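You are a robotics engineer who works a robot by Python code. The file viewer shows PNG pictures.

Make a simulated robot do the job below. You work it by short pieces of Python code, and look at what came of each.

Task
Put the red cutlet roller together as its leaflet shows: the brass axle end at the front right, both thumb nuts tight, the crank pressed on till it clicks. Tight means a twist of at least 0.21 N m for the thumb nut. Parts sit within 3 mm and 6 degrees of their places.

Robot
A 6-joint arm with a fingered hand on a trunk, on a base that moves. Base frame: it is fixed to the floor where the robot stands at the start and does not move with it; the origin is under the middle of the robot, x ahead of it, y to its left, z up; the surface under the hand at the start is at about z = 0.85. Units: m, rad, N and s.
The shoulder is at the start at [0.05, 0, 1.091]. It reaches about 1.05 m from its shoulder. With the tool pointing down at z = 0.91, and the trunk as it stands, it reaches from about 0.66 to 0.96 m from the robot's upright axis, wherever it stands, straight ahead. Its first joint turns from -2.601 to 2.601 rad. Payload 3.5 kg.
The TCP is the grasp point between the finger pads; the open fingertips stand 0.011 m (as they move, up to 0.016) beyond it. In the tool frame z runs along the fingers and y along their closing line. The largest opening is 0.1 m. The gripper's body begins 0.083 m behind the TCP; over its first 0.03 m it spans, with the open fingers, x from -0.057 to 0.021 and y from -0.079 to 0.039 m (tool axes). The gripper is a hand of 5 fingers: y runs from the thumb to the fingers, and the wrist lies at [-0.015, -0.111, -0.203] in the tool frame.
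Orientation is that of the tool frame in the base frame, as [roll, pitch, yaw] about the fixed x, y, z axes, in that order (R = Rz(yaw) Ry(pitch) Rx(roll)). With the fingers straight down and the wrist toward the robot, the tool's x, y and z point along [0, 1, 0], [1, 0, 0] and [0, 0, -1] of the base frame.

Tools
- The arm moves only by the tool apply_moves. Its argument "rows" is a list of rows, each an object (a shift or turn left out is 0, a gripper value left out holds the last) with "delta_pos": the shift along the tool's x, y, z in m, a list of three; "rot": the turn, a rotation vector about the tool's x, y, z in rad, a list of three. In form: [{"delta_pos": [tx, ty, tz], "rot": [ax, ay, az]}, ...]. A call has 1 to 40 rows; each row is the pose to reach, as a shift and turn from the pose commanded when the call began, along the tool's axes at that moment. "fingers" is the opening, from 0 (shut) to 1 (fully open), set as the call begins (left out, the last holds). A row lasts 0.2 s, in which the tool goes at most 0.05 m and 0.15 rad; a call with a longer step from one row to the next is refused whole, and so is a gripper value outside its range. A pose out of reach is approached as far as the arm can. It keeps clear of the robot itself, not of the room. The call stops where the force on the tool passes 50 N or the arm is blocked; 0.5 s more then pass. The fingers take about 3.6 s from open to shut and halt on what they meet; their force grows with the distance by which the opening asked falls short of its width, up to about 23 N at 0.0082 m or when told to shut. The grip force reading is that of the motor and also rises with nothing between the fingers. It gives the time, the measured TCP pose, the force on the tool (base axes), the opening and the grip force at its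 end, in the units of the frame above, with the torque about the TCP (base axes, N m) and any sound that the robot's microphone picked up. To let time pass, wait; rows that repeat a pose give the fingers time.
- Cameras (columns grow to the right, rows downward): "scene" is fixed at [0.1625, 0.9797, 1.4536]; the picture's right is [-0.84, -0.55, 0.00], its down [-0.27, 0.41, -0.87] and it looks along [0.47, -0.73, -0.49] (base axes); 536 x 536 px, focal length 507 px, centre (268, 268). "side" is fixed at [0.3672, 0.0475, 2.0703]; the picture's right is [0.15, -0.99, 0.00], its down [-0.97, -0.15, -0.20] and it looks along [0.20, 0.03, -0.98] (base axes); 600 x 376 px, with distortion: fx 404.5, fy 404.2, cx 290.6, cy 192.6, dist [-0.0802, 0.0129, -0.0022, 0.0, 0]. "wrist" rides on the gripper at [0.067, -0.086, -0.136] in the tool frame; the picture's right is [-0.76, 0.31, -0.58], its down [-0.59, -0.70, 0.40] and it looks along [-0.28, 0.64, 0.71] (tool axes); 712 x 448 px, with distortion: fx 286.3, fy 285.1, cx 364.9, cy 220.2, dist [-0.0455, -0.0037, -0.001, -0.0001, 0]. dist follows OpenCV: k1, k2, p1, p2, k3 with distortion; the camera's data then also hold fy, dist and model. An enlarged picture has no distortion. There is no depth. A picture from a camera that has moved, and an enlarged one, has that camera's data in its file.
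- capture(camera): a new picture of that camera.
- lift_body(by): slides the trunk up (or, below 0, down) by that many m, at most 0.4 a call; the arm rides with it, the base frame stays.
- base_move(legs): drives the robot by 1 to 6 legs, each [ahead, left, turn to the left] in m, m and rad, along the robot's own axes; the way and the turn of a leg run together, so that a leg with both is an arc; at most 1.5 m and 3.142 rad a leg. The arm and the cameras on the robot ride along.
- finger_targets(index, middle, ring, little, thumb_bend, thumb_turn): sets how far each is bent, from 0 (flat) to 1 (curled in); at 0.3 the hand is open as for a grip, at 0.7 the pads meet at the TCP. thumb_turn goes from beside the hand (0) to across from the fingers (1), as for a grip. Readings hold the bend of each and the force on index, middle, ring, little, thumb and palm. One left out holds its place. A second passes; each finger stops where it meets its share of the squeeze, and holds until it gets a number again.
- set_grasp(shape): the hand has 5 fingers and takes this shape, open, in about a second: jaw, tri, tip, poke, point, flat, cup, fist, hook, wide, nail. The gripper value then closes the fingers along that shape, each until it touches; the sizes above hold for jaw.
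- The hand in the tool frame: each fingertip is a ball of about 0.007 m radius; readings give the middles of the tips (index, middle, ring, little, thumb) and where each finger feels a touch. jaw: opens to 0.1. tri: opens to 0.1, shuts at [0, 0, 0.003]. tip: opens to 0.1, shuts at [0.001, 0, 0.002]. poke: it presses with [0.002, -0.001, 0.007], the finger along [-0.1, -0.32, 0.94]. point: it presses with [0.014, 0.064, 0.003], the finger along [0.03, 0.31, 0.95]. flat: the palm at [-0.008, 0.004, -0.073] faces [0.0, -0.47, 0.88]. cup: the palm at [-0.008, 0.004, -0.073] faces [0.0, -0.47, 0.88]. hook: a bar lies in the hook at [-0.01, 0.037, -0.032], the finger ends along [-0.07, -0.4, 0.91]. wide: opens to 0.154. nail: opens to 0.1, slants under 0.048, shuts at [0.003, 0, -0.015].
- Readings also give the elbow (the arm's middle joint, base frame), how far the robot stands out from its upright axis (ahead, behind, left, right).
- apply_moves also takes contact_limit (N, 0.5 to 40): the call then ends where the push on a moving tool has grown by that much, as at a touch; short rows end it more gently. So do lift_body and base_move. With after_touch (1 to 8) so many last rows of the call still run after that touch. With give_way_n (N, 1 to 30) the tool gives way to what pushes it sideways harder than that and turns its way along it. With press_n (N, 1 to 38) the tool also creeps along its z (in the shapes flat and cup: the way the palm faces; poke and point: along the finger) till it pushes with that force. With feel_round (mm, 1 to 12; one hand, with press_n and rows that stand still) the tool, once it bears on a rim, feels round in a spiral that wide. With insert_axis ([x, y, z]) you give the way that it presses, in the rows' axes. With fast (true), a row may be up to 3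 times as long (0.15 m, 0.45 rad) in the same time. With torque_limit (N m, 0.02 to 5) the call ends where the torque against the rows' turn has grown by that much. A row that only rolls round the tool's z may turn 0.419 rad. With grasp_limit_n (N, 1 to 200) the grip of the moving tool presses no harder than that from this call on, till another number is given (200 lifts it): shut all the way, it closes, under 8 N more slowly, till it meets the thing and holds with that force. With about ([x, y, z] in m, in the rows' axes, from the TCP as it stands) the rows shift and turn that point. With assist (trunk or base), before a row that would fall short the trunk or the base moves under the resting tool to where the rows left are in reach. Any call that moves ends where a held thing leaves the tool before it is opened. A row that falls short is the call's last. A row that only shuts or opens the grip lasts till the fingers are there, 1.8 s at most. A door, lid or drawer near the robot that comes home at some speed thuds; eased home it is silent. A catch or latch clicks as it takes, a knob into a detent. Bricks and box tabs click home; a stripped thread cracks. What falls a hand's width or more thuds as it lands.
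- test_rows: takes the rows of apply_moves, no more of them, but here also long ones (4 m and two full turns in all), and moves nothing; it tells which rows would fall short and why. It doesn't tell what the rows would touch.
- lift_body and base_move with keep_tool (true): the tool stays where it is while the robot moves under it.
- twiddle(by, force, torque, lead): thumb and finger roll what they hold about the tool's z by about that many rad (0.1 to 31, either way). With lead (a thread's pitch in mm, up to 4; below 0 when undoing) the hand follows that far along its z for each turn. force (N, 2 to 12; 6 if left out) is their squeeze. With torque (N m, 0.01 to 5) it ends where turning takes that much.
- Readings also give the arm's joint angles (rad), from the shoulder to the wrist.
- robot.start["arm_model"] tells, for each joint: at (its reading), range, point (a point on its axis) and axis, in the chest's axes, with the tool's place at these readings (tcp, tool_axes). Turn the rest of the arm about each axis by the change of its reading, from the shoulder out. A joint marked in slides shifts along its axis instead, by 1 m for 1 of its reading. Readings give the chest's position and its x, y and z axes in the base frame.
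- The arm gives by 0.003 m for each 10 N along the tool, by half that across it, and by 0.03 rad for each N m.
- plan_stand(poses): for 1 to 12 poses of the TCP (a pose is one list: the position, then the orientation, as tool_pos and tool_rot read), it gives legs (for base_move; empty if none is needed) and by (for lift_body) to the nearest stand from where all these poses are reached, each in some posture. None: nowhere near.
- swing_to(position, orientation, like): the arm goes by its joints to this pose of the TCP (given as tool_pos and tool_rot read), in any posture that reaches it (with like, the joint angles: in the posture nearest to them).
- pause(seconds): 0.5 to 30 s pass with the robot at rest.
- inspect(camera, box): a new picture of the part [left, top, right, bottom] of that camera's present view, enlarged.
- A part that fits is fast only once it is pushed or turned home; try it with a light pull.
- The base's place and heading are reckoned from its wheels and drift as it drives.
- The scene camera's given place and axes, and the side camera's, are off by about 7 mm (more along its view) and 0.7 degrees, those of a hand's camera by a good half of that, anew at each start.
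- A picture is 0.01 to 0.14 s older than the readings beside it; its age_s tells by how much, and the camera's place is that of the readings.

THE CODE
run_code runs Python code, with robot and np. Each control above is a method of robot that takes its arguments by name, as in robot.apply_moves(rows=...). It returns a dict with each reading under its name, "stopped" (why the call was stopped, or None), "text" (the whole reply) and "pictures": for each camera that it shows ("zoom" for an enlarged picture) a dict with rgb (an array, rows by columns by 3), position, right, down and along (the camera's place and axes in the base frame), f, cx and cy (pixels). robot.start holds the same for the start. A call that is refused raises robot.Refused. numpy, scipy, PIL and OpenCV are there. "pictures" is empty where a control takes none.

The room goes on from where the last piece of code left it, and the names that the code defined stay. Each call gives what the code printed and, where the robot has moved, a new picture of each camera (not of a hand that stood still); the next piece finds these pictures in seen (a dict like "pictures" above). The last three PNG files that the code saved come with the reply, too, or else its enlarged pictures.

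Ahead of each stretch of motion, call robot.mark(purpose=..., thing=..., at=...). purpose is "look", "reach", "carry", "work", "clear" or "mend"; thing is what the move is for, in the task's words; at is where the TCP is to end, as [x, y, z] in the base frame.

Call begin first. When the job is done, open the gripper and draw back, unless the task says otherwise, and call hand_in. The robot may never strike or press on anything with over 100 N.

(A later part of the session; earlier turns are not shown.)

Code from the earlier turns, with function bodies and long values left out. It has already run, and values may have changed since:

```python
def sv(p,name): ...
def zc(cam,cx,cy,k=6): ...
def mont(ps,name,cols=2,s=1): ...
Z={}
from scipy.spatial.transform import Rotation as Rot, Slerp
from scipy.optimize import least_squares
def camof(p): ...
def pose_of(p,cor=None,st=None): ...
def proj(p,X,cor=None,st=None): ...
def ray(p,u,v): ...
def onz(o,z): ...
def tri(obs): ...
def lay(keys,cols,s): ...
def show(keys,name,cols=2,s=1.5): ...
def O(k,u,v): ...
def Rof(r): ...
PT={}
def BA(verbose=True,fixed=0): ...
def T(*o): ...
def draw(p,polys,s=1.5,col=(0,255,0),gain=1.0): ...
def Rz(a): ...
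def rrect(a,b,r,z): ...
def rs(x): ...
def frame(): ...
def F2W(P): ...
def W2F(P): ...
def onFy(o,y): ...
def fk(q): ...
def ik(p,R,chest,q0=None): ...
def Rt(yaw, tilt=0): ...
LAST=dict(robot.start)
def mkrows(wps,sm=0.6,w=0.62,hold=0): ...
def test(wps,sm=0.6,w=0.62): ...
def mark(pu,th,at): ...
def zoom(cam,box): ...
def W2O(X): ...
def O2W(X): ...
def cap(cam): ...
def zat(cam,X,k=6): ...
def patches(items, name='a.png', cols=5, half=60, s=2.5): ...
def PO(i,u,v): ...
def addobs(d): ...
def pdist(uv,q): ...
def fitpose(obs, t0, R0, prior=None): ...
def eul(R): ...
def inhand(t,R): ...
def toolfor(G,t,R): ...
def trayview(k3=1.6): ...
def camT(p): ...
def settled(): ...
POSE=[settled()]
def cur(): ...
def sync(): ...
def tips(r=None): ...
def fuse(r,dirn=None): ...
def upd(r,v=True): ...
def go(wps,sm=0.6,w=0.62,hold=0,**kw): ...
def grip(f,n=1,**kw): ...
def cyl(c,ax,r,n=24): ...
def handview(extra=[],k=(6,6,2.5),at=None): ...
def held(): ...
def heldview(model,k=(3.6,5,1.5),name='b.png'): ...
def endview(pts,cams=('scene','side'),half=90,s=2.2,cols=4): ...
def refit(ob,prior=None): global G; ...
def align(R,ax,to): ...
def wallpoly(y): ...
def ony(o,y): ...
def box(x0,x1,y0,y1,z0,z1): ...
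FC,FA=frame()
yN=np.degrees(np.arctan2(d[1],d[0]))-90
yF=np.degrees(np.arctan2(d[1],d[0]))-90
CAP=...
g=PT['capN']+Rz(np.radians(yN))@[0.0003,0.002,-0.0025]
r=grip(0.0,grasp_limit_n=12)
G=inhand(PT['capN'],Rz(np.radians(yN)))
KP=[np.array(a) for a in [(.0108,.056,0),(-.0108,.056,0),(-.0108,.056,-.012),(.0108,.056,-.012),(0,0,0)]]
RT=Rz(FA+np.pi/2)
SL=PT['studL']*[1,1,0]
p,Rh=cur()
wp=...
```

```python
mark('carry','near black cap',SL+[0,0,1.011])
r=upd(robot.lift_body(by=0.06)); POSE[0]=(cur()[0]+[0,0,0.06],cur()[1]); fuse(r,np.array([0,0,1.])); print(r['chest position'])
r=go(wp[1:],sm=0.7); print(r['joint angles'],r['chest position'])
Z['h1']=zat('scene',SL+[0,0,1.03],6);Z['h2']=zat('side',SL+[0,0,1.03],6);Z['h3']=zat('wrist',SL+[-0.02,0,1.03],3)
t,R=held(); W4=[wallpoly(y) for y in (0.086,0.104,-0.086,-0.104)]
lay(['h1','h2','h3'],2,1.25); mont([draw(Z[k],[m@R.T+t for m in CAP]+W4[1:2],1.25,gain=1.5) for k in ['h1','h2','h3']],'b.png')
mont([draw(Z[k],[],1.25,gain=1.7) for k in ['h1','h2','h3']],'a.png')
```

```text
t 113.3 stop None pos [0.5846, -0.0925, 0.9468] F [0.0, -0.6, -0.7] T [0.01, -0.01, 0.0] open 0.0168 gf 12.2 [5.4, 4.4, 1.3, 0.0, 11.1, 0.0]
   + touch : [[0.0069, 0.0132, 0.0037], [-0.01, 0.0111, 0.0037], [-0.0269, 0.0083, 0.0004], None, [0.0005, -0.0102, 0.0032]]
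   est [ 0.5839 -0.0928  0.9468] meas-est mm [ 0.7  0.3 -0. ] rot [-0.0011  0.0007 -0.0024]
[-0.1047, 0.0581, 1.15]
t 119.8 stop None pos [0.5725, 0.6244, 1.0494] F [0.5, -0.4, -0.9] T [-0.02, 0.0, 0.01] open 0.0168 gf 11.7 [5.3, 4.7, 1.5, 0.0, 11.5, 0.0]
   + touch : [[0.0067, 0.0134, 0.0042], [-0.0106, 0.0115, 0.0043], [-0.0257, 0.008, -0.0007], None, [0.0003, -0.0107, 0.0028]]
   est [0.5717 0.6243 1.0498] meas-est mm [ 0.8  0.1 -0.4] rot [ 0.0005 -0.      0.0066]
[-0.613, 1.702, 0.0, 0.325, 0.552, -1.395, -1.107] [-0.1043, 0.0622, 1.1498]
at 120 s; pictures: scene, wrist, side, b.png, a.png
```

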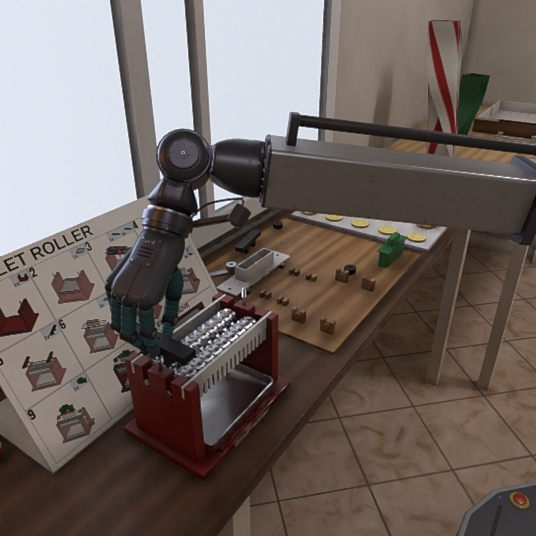

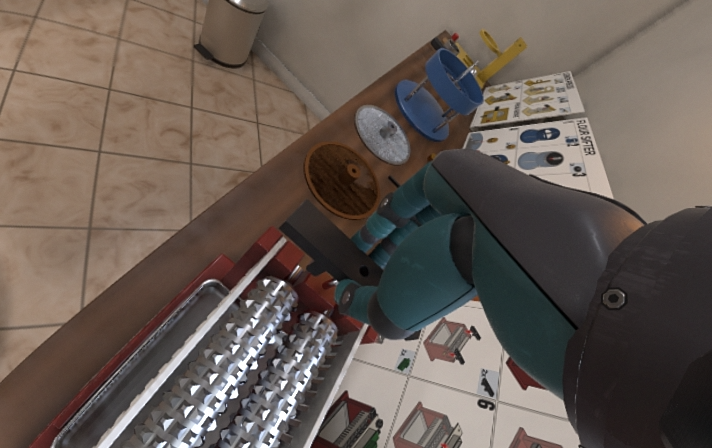

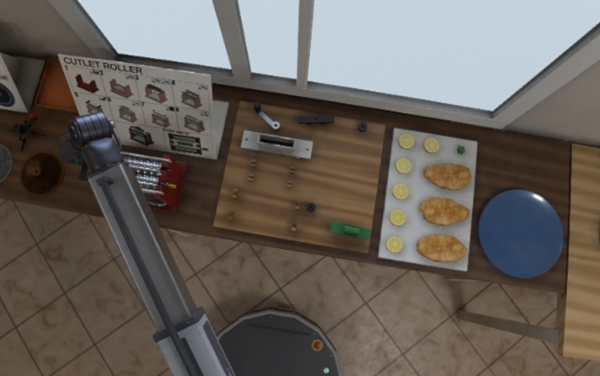

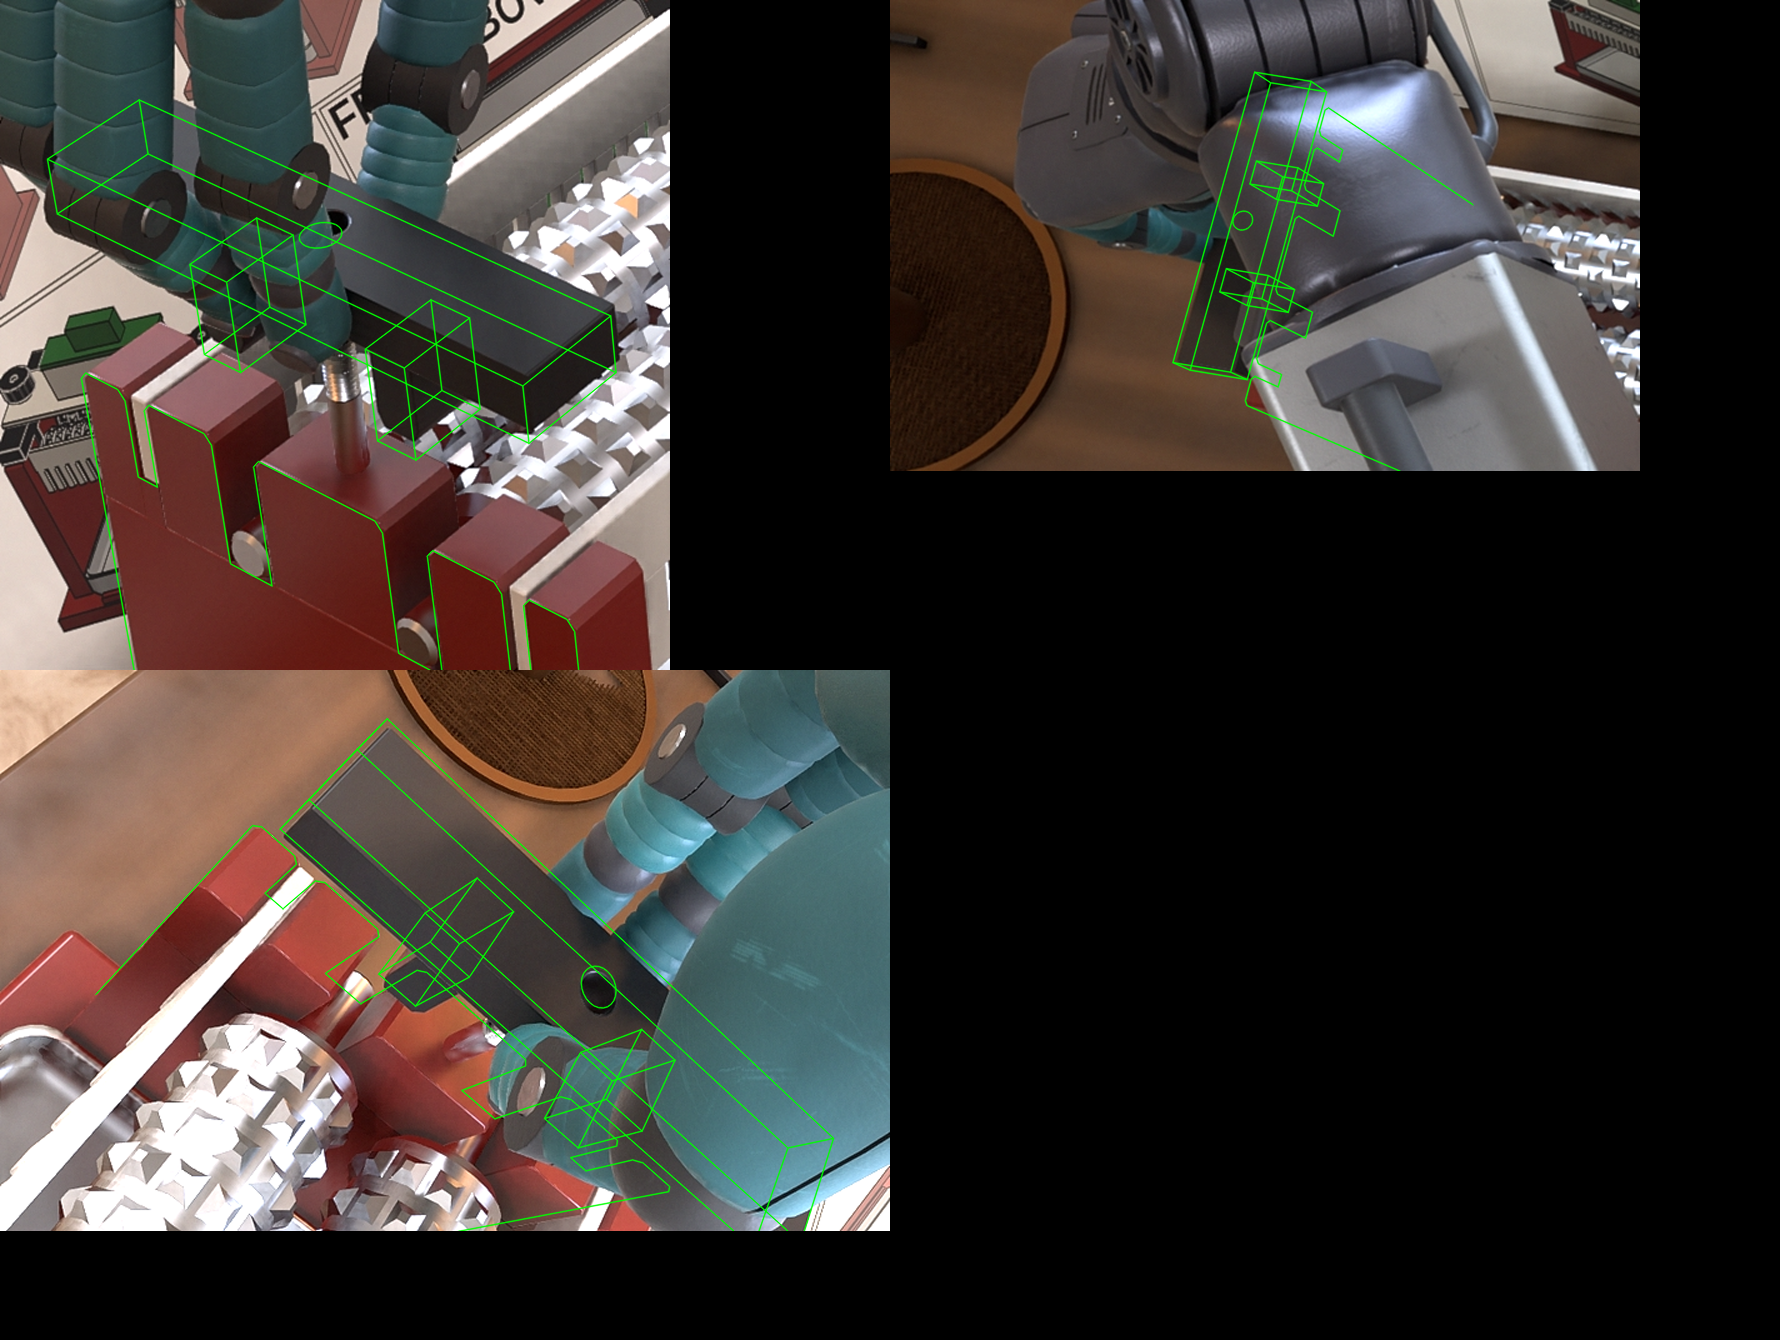

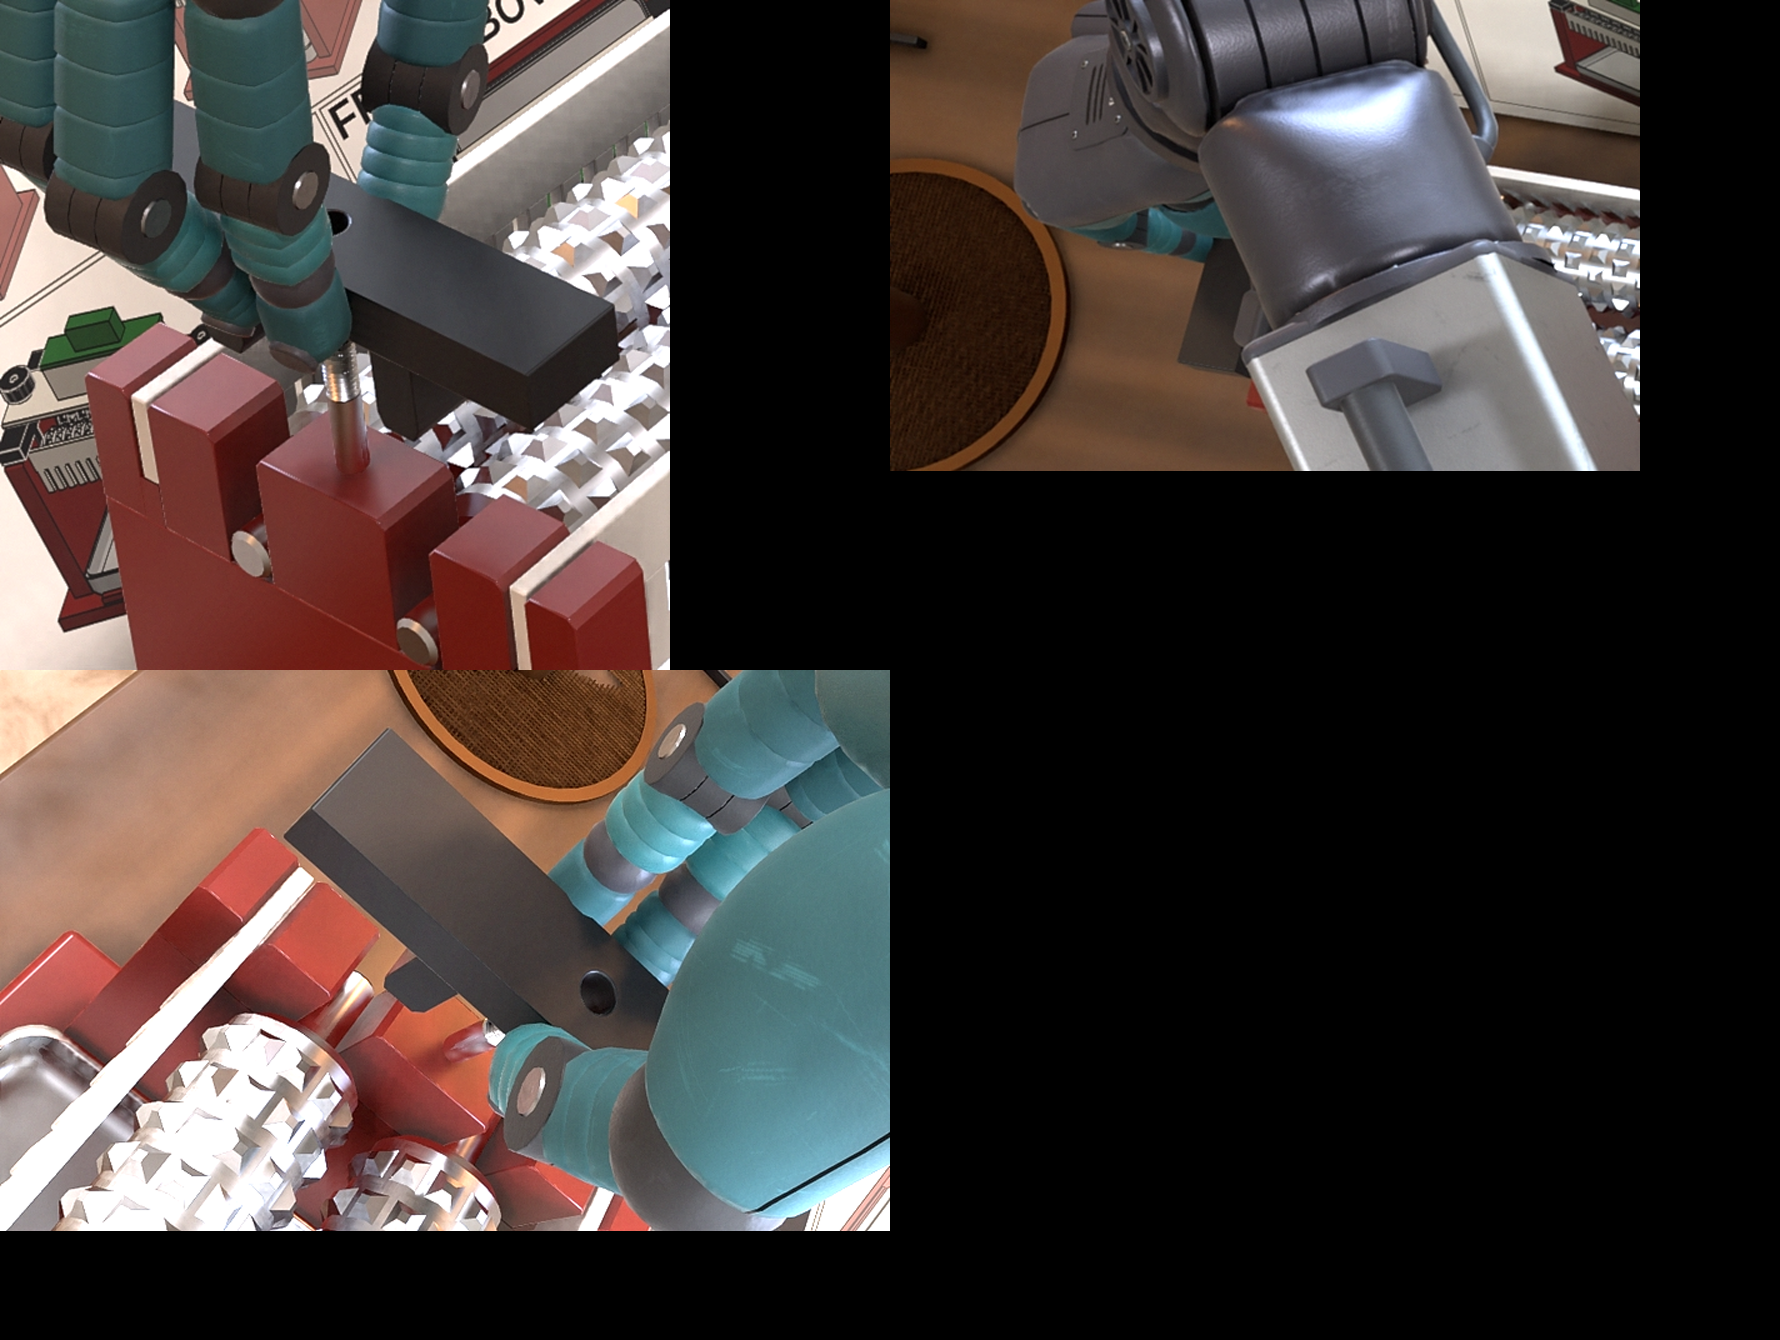

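```python
def fixwrist(obs,pics):
    p=obs[0][1][0]; t0=np.array(p['position']); R0=np.array([p['right'],p['down'],p['along']]).T
    def put(x):
        R=Rot.from_rotvec(x[3:]).as_matrix()@R0
        for q in pics+[o[0] for X,o in obs]: q['position']=t0+x[:3]; q['right'],q['down'],q['along']=R.T
    def f(x):
        put(x); r=[]
        for X,o in obs: r+=list((proj(o[0],X)-o[1:3])*((X-t0)@R0[:,2])/o[0]['f']/0.0004)
        return np.r_[r,x[:3]/0.0015,x[3:]/0.003]
    s=least_squares(f,np.zeros(6),x_scale=0.001); put(s.x); print('wrist fix',s.x,np.round(s.fun[:-6]*0.4,1))
ZT=1.0013
fixwrist([(F2W([-.0585,.104,ZT]),O('h3',262,828)),(F2W([-.028,.104,ZT]),O('h3',375,931)),(F2W([-.028,.086,ZT]),O('h3',331,993)),(F2W([.0142,.086,ZT]),O('h3',485,1127)),(F2W([-.0585,.086,ZT]),O('h3',204,887))],[])
t,R=refit([(KP[0],O('h2',1178,360)),(KP[0],O('h1',527,375)),(KP[1],O('h1',613,305)),(KP[2],O('h1',618,359)),(KP[3],O('h1',532,431)),(KP[4],O('h1',329,222)),(KP[0],O('h3',388,728)),(KP[1],O('h3',312,807)),(KP[2],O('h3',284,836)),(KP[4],O('h3',598,992))],prior=np.array([1,1,1,15,15,15.]))
r=go([(*toolfor(G,SL+[0,0,1.048],RT),0.012),(*toolfor(G,SL+[0,0,1.04],RT),0.012),(*toolfor(G,SL+[0,0,1.018],RT),0.025),(*toolfor(G,SL+[0,0,1.0125],RT),0.012)],sm=0.1,w=0.1,contact_limit=4)
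print(W2F(held()[0]))
def capview(S,model=None):
    t,R=held(); Z['h1']=zat('scene',S+[0,0,1.02],6);Z['h2']=zat('side',S+[0,0,1.02],6);Z['h3']=zat('wrist',t+[-0.02,0,-0.01],3)
    lay(['h1','h2','h3'],2,1.25); mont([draw(Z[k],[m@R.T+t for m in (model or KP)],1.25,gain=1.7) for k in ['h1','h2','h3']],'a.png')
capview(SL)
```

```text
wrist fix [-0.0003 -0.0008  0.0009  0.0003  0.0002 -0.0007] [ 0.3 -0.1  0.6 -0.6 -0.8  0.1  0.   0.3 -0.1  0.3]
res mm [-0.5  0.3 -0.2 -0.   0.2 -0.1  0.3  0.2  0.1  0.1 -0.6  0.   0.1 -0.2 -0.3  0.  -0.5  0.2  0.4  0.7]
part in frame [0.0008 0.0928 1.0527] [-0.2056  0.7169 89.502 ]
t 122.8 stop None pos [0.5711, 0.6261, 1.0097] F [-0.5, 0.1, 1.4] T [0.0, -0.03, -0.01] open 0.0156 gf 12.0 [5.3, 4.1, 1.2, 0.0, 10.3, 0.0]
   + touch : [[0.0067, 0.0117, 0.0038], [-0.0108, 0.0111, 0.0039], [-0.0258, 0.009, -0.0003], None, [-0.001, -0.0109, 0.0034]]
   est [0.5709 0.6264 1.0097] meas-est mm [ 0.2 -0.3  0. ] rot [0.0094 0.0003 0.0051]
[0.     0.0948 1.0125]
at 123 s; pictures: scene, wrist, side, a.png
```

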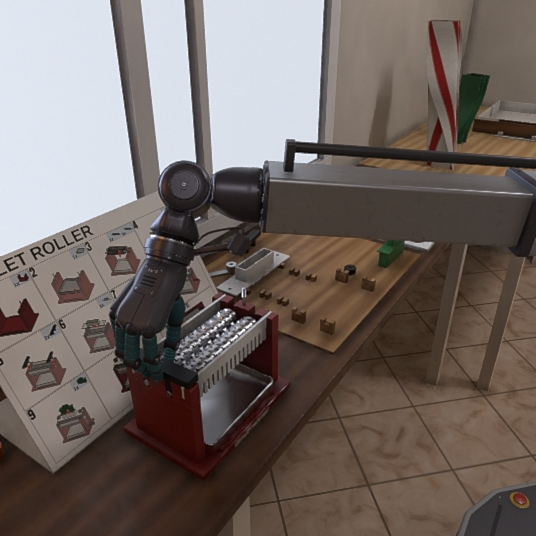

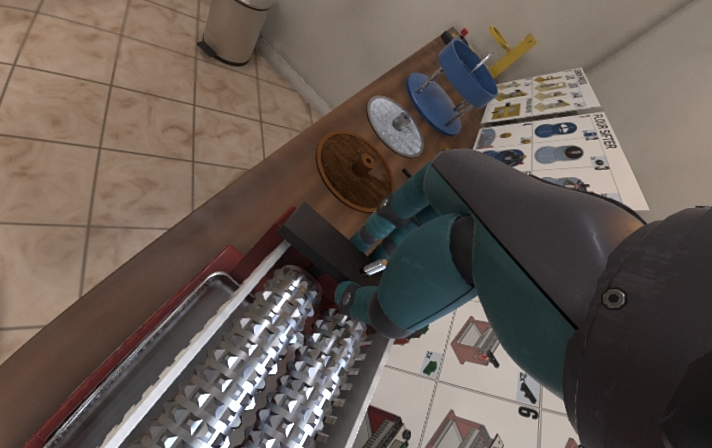

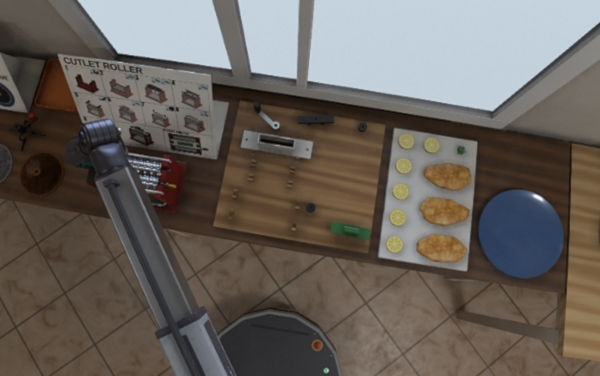

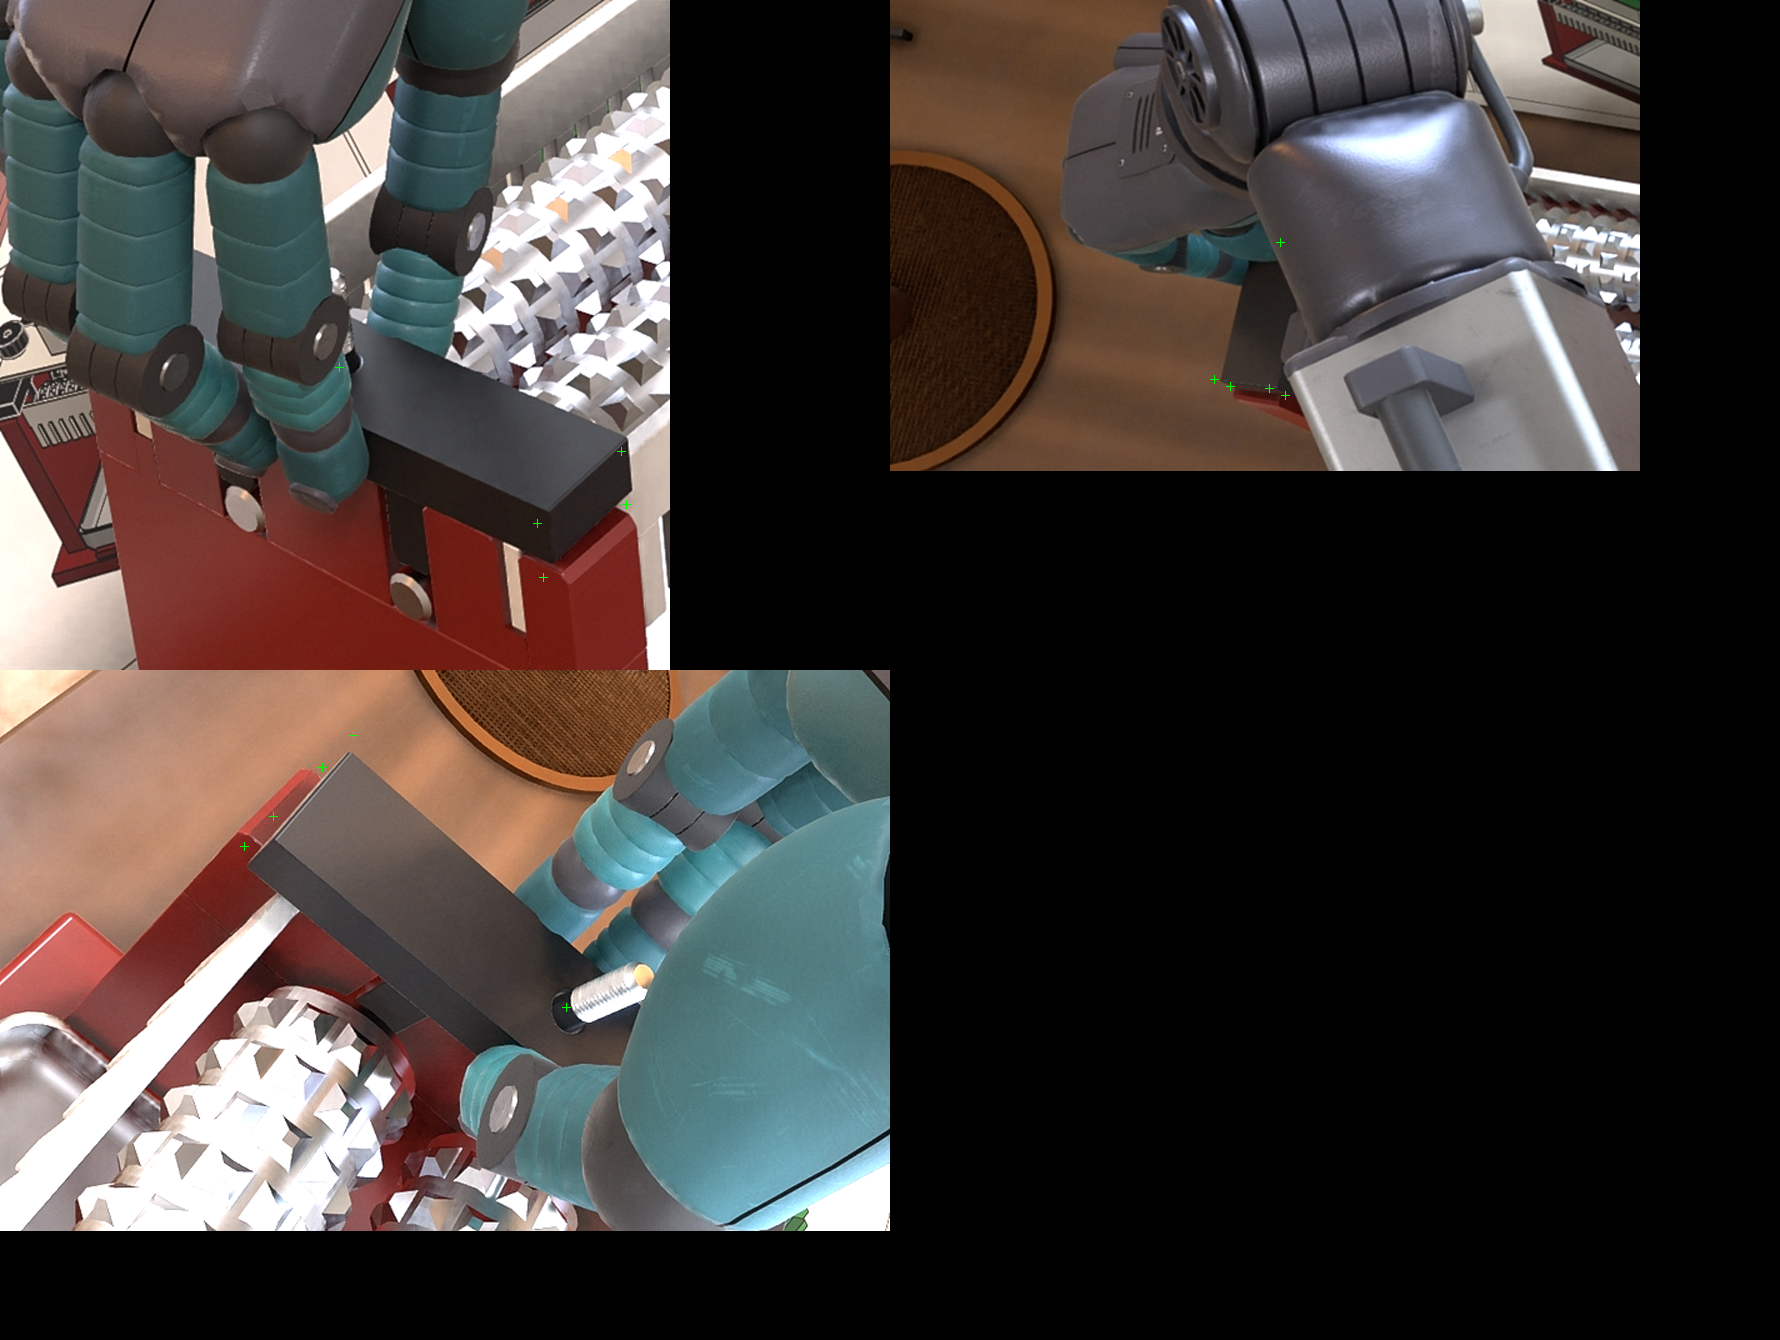

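```python
t,R=refit([(KP[0],O('h2',1221,381)),(KP[0],O('h1',550,511)),(KP[1],O('h1',627,437)),(KP[2],O('h1',632,490)),(KP[3],O('h1',555,564))],prior=np.array([500,500,500,30,30,3.]))
a=np.radians(eul(Rz(-FA)@R)[2]-90)
r=go([(*toolfor(G,t,Rz(-a)@R),0.012)],sm=0.1,w=0.15)
p,Rh=cur(); mark('clear','near black cap',p+[0,0,0.05])
r=grip(0.31)
capview(SL)
# window sill, for the far cap
print(T(O('a',0,0),O('b',0,0)) if 0 else '', onz(O('s_crank',500,62),0.9),onz(O('s_crank',500,62),0.96))
```

```text
res mm [ 0.  -0.1 -0.1 -0.   0.1 -0.1  0.2  0.   0.   0.2]
part in frame [0.0005 0.095  1.0129] [ 0.1736 -0.0196 93.2749]
t 123.7 stop None pos [0.5713, 0.6264, 1.0097] F [1.1, -0.3, 1.0] T [0.04, -0.01, -0.01] open 0.0156 gf 12.7 [5.3, 4.0, 1.2, 0.0, 10.4, 0.0]
   + touch : [[0.0073, 0.0119, 0.0034], [-0.0113, 0.0097, 0.0044], [-0.0257, 0.0085, -0.0002], None, [-0.0005, -0.0108, 0.0028]]
   est [0.571  0.6266 1.0097] meas-est mm [ 0.3 -0.2  0. ] rot [ 0.0048  0.0022 -0.0068]
t 125.2 stop None pos [0.5719, 0.6279, 1.0097] F [-0.6, -0.1, 0.4] T [0.01, -0.01, 0.03] open 0.0301 gf 0.1 [0.1, 0.1, 0.0, 0.1, 0.0, 0.0]
   + mean force : [0.07, -0.13, 0.56]
   est [0.5711 0.6268 1.0097] meas-est mm [0.8 1.1 0. ] rot [ 0.0031  0.0018 -0.0038]
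 [0.9043 0.1195 0.9   ] [0.8766 0.116  0.96  ]
at 125 s; pictures: scene, wrist, side, a.png
```

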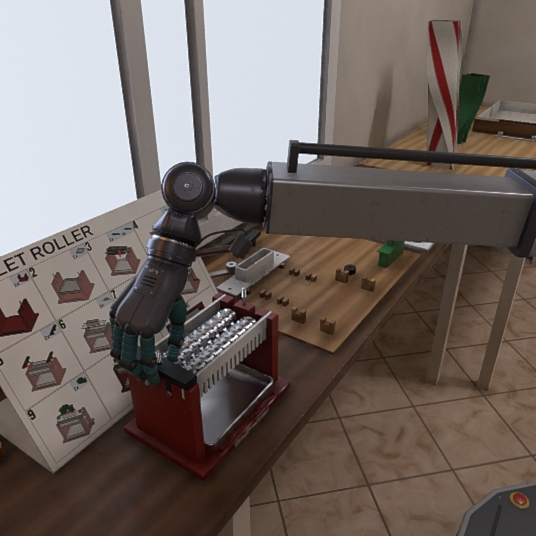

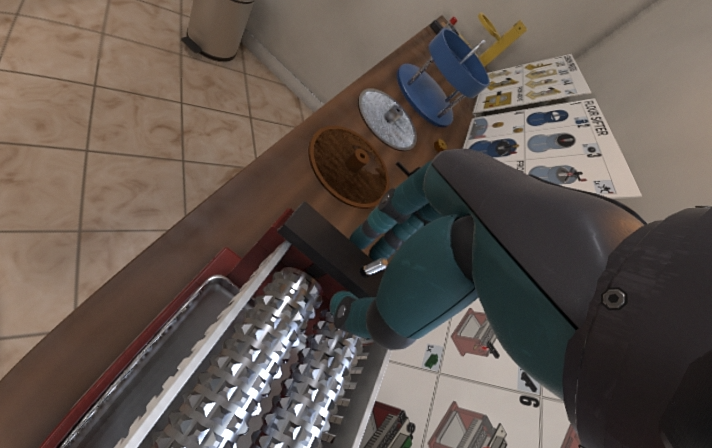

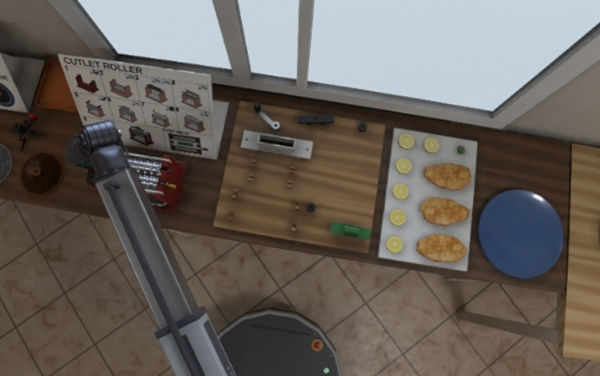

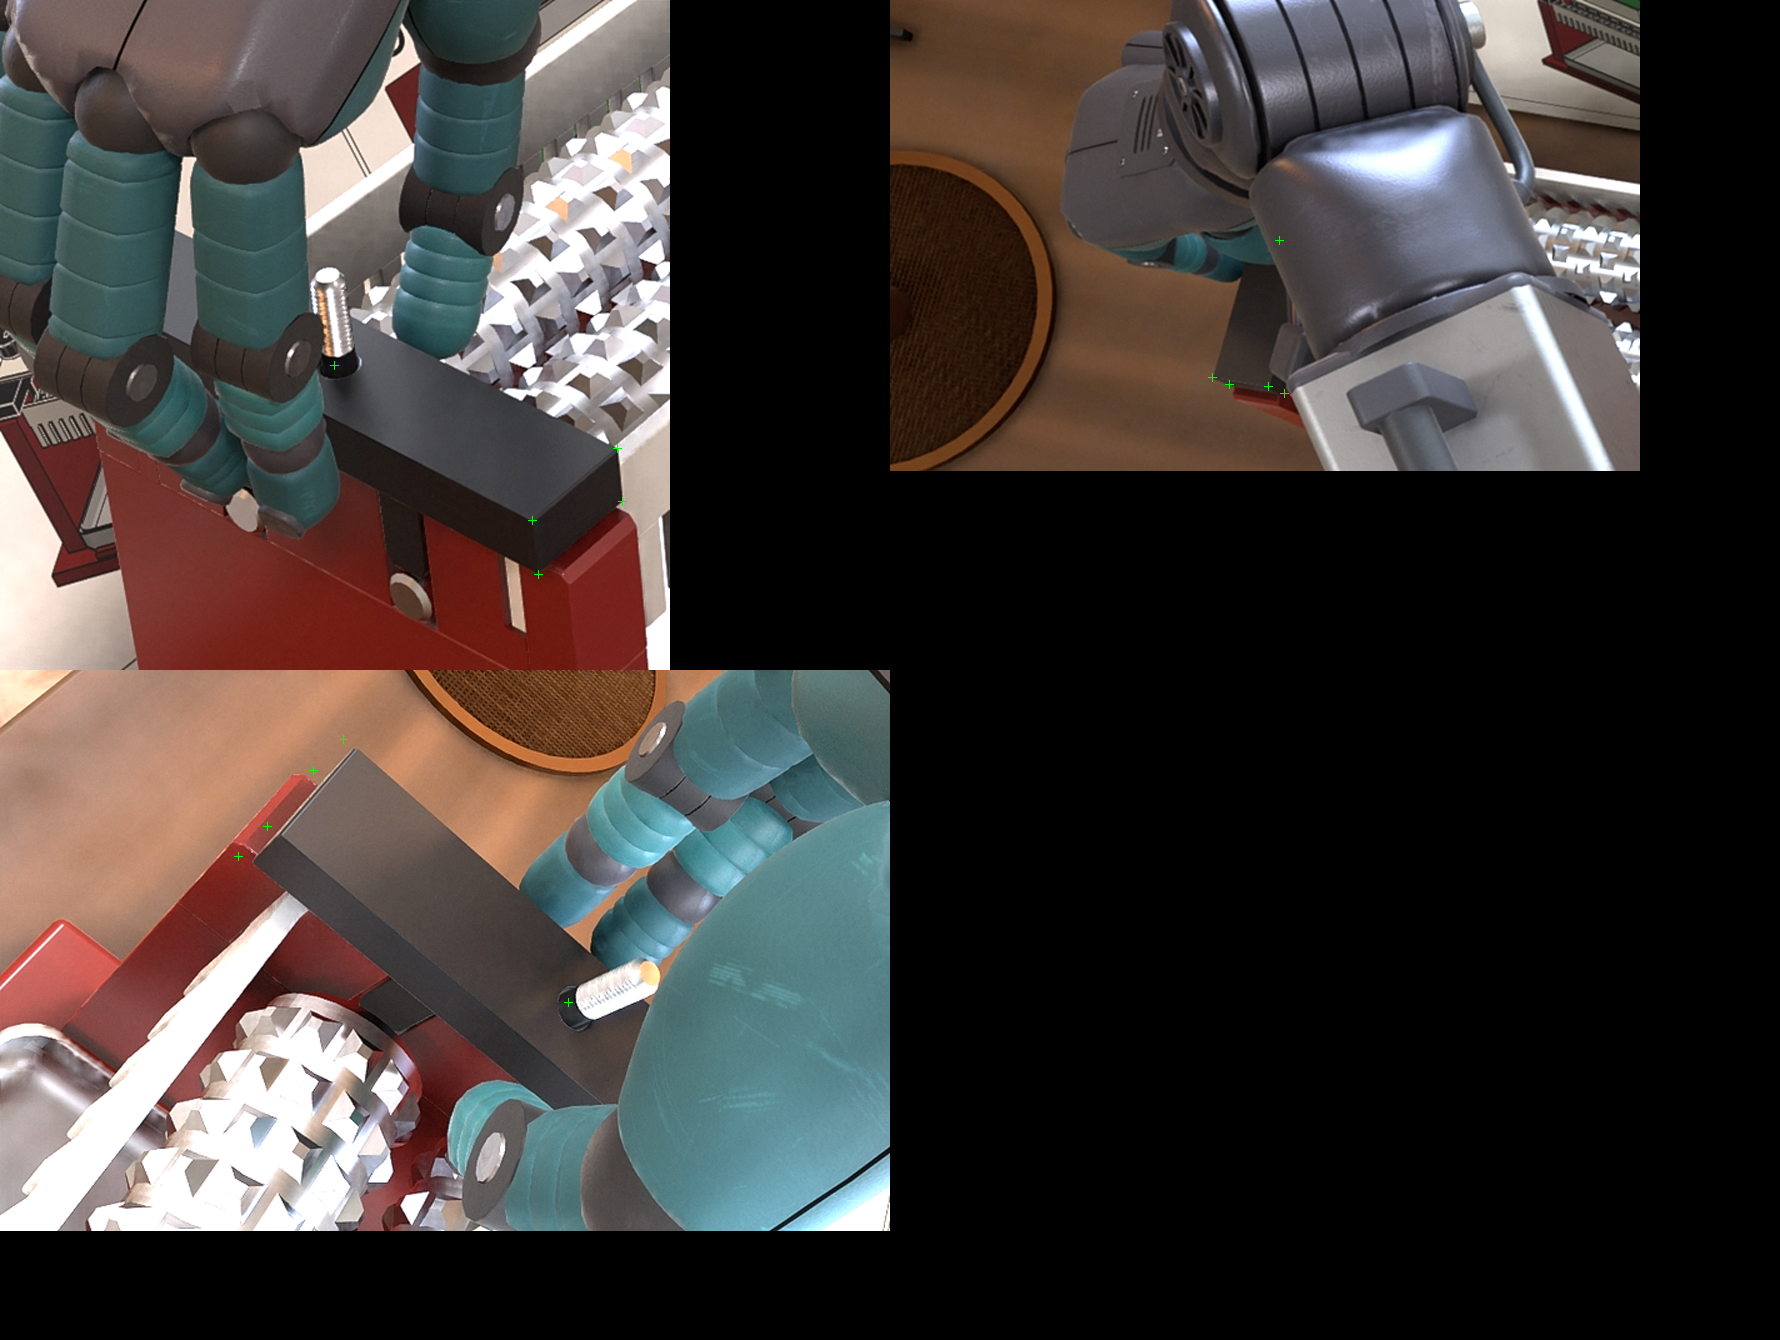

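```python
Z['a']=zc('side',495,115,6); show(['a'],'a.png',1,1.5)
```

```text
at 125 s; pictures: a.png
```

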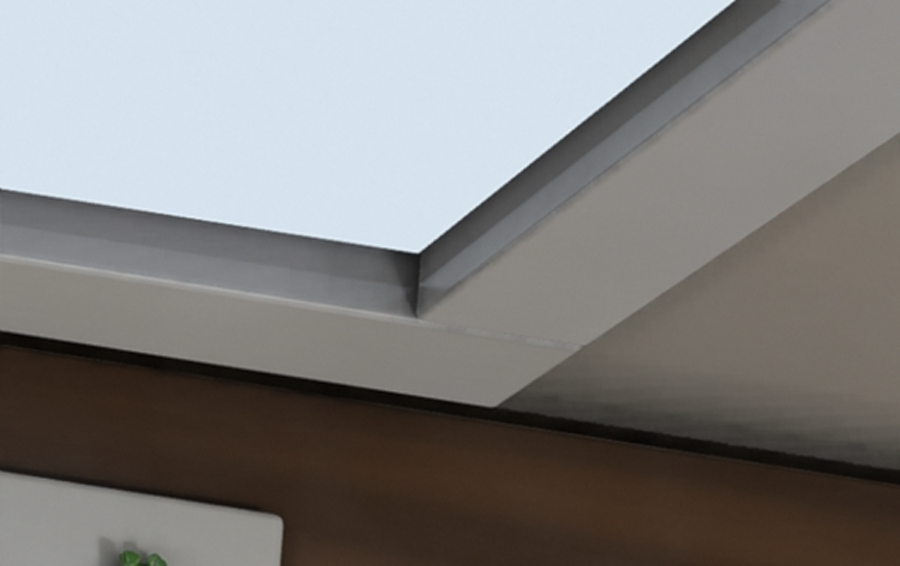

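```python
X,e=T(O('a',497,406),O('c_lem1',365,58)); print(X,e, onz(O('s_crank',500,78),X[2]))
g=PT['capF']+Rz(np.radians(yF))@[0.0003,0.002,-0.003]; Rg=Rt(yF+3,0)
for q in [(0.024,0.04,-0.08),(-0.058,0.04,-0.08),(-0.02,0.045,-0.04),(-0.058,0.035,-0.04)]: print(g+Rg@q)
print(ik(g,Rg,np.array(LAST['chest position'])))
# crank handle
hb=onz(O('s_crank',163,205),0.864);print(hb)
for z in (0.90,0.91,0.92): print(onz(O('s_crank',153,143),z))
```

```text
[ 0.9025 -0.5287  0.8913] [0.2 0.3] [0.9025 0.1192 0.8913]
[0.8753 0.0812 0.9668]
[0.8941 0.0014 0.9668]
[0.8903 0.0395 0.9268]
[0.8892 0.0002 0.9268]
[ 0.0682  1.4957  0.      0.3147  0.2318 -0.8841 -0.3898]
[0.8494 0.2303 0.864 ]
[0.8566 0.2321 0.9   ]
[0.8524 0.2306 0.91  ]
[0.8482 0.229  0.92  ]
at 125 s; pictures: none, as the robot has not moved
```

```python
g=PT['capF']+Rz(np.radians(yF))@[-0.001,0.001,-0.0033]; Rg=Rt(yF+2,4)
mark('reach','far black cap',g)
p,Rh=cur()
wp=[(p+[0,0,0.035],None,0.09),([0.573,0.60,1.072],None,0.15),([0.61,0.33,1.07],Rt(55,2)),([0.80,0.06,0.975],Rg),(g+[-0.006,0,0.04],None,0.13),(g+[-0.001,0,0.018],None,0.06)]
r=go(wp,fingers=0.29)
handview([m@Rz(np.radians(yF)).T+PT['capF'] for m in CAP[:6]],k=(6,6,2))
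```

```text
t 130.9 stop None pos [0.84, 0.047, 0.9036] F [-0.7, -1.0, 1.1] T [-0.01, 0.0, 0.03] open 0.0288 gf 0.1 [0.0, 0.0, 0.1, 0.1, 0.0, 0.1]
   est [0.8398 0.0474 0.9043] meas-est mm [ 0.2 -0.4 -0.7] rot [ 0.0022  0.0031 -0.0014]
at 131 s; pictures: scene, wrist, side, b.png
```

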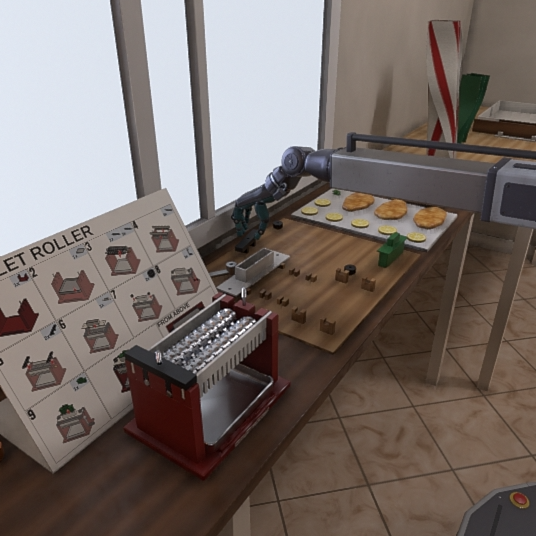

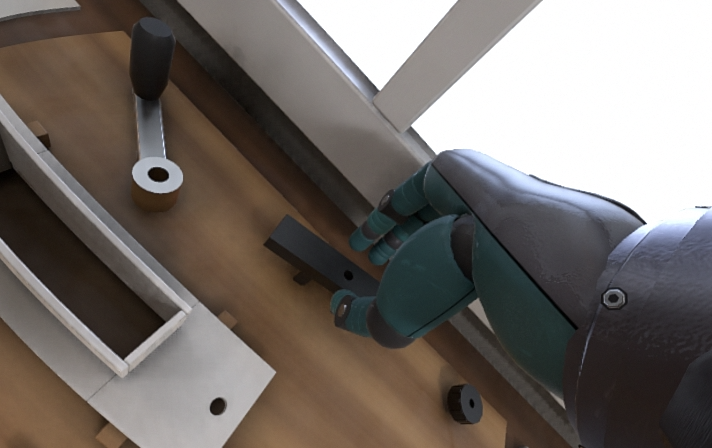

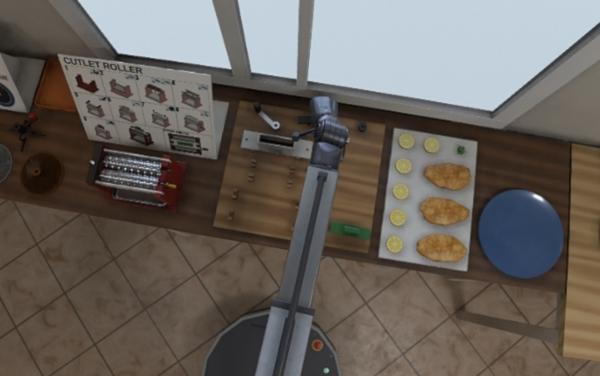

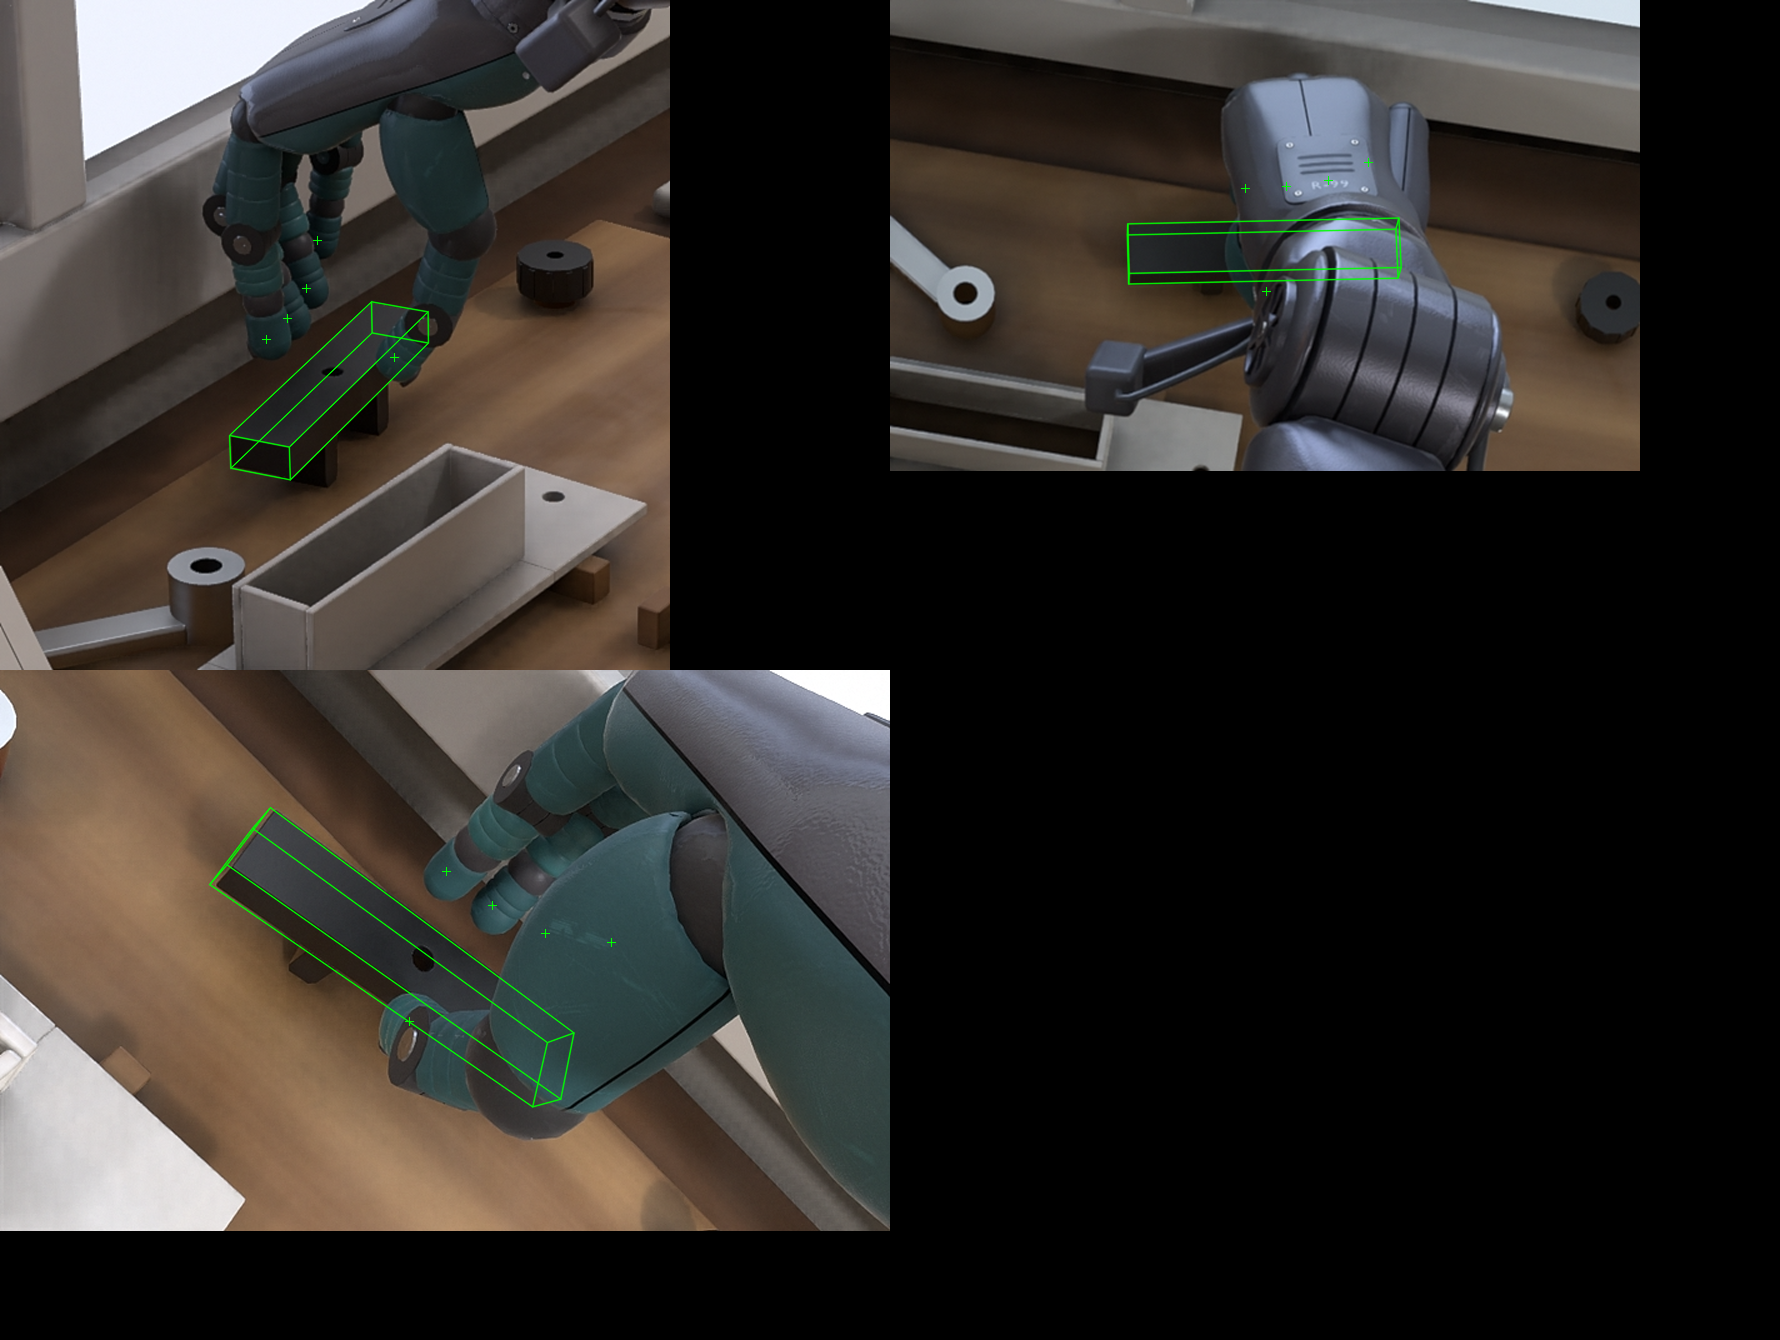

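```python
Z['w_crank']=zc('wrist',155,112,2.1); Z['w_nutF']=zat('wrist',PT['nutF'],7); Z['w_chR']=zat('wrist',PT['chR'],7)
r=go([(g+[0.002,0,0.009],None,0.04),(g+[0.002,0,0.0003],None,0.04)],sm=0.3)
r=grip(0.0,grasp_limit_n=12); print(r['fingertips'],tips())
G=inhand(PT['capF'],Rz(np.radians(yF-5.5))); heldview(KP,(6,6,2.5))
show(['w_crank','w_nutF','w_chR'],'a.png',2,1.25)
```

```text
t 132.7 stop None pos [0.8432, 0.0463, 0.8858] F [0.1, -1.0, -0.3] T [0.0, 0.0, 0.04] open 0.0288 gf 0.1 [0.0, 0.0, 0.0, 0.1, 0.0, 0.0]
   est [0.8428 0.0473 0.8866] meas-est mm [ 0.4 -1.  -0.8] rot [ 0.0019  0.0006 -0.0013]
t 134.0 stop None pos [0.8432, 0.0464, 0.8857] F [0.7, -0.2, -0.4] T [-0.01, 0.0, 0.0] open 0.0158 gf 11.8 [7.4, 2.8, 1.6, 0.1, 11.7, 0.0]
   + mean force : [0.01, 0.02, 0.21]
   + touch : [[0.0053, 0.0105, 0.0029], [-0.0103, 0.0083, 0.0038], [-0.0277, 0.0075, 0.0005], None, [0.0009, -0.0131, 0.0027]]
   est [0.8429 0.0471 0.8865] meas-est mm [ 0.3 -0.7 -0.8] rot [ 0.0016  0.0005 -0.0011]
[[0.0057, 0.0137, 0.004], [-0.011, 0.0137, 0.0037], [-0.0264, 0.0124, 0.0004], [-0.0433, 0.0109, -0.0112], [0.0011, -0.0171, 0.0035]] [[0.8553 0.0557 0.8834]
 [0.8588 0.0393 0.8837]
 [0.8606 0.024  0.8869]
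 [0.862  0.007  0.8984]
 [0.8262 0.0446 0.8818]]
at 134 s; pictures: scene, wrist, side, b.png, a.png
```

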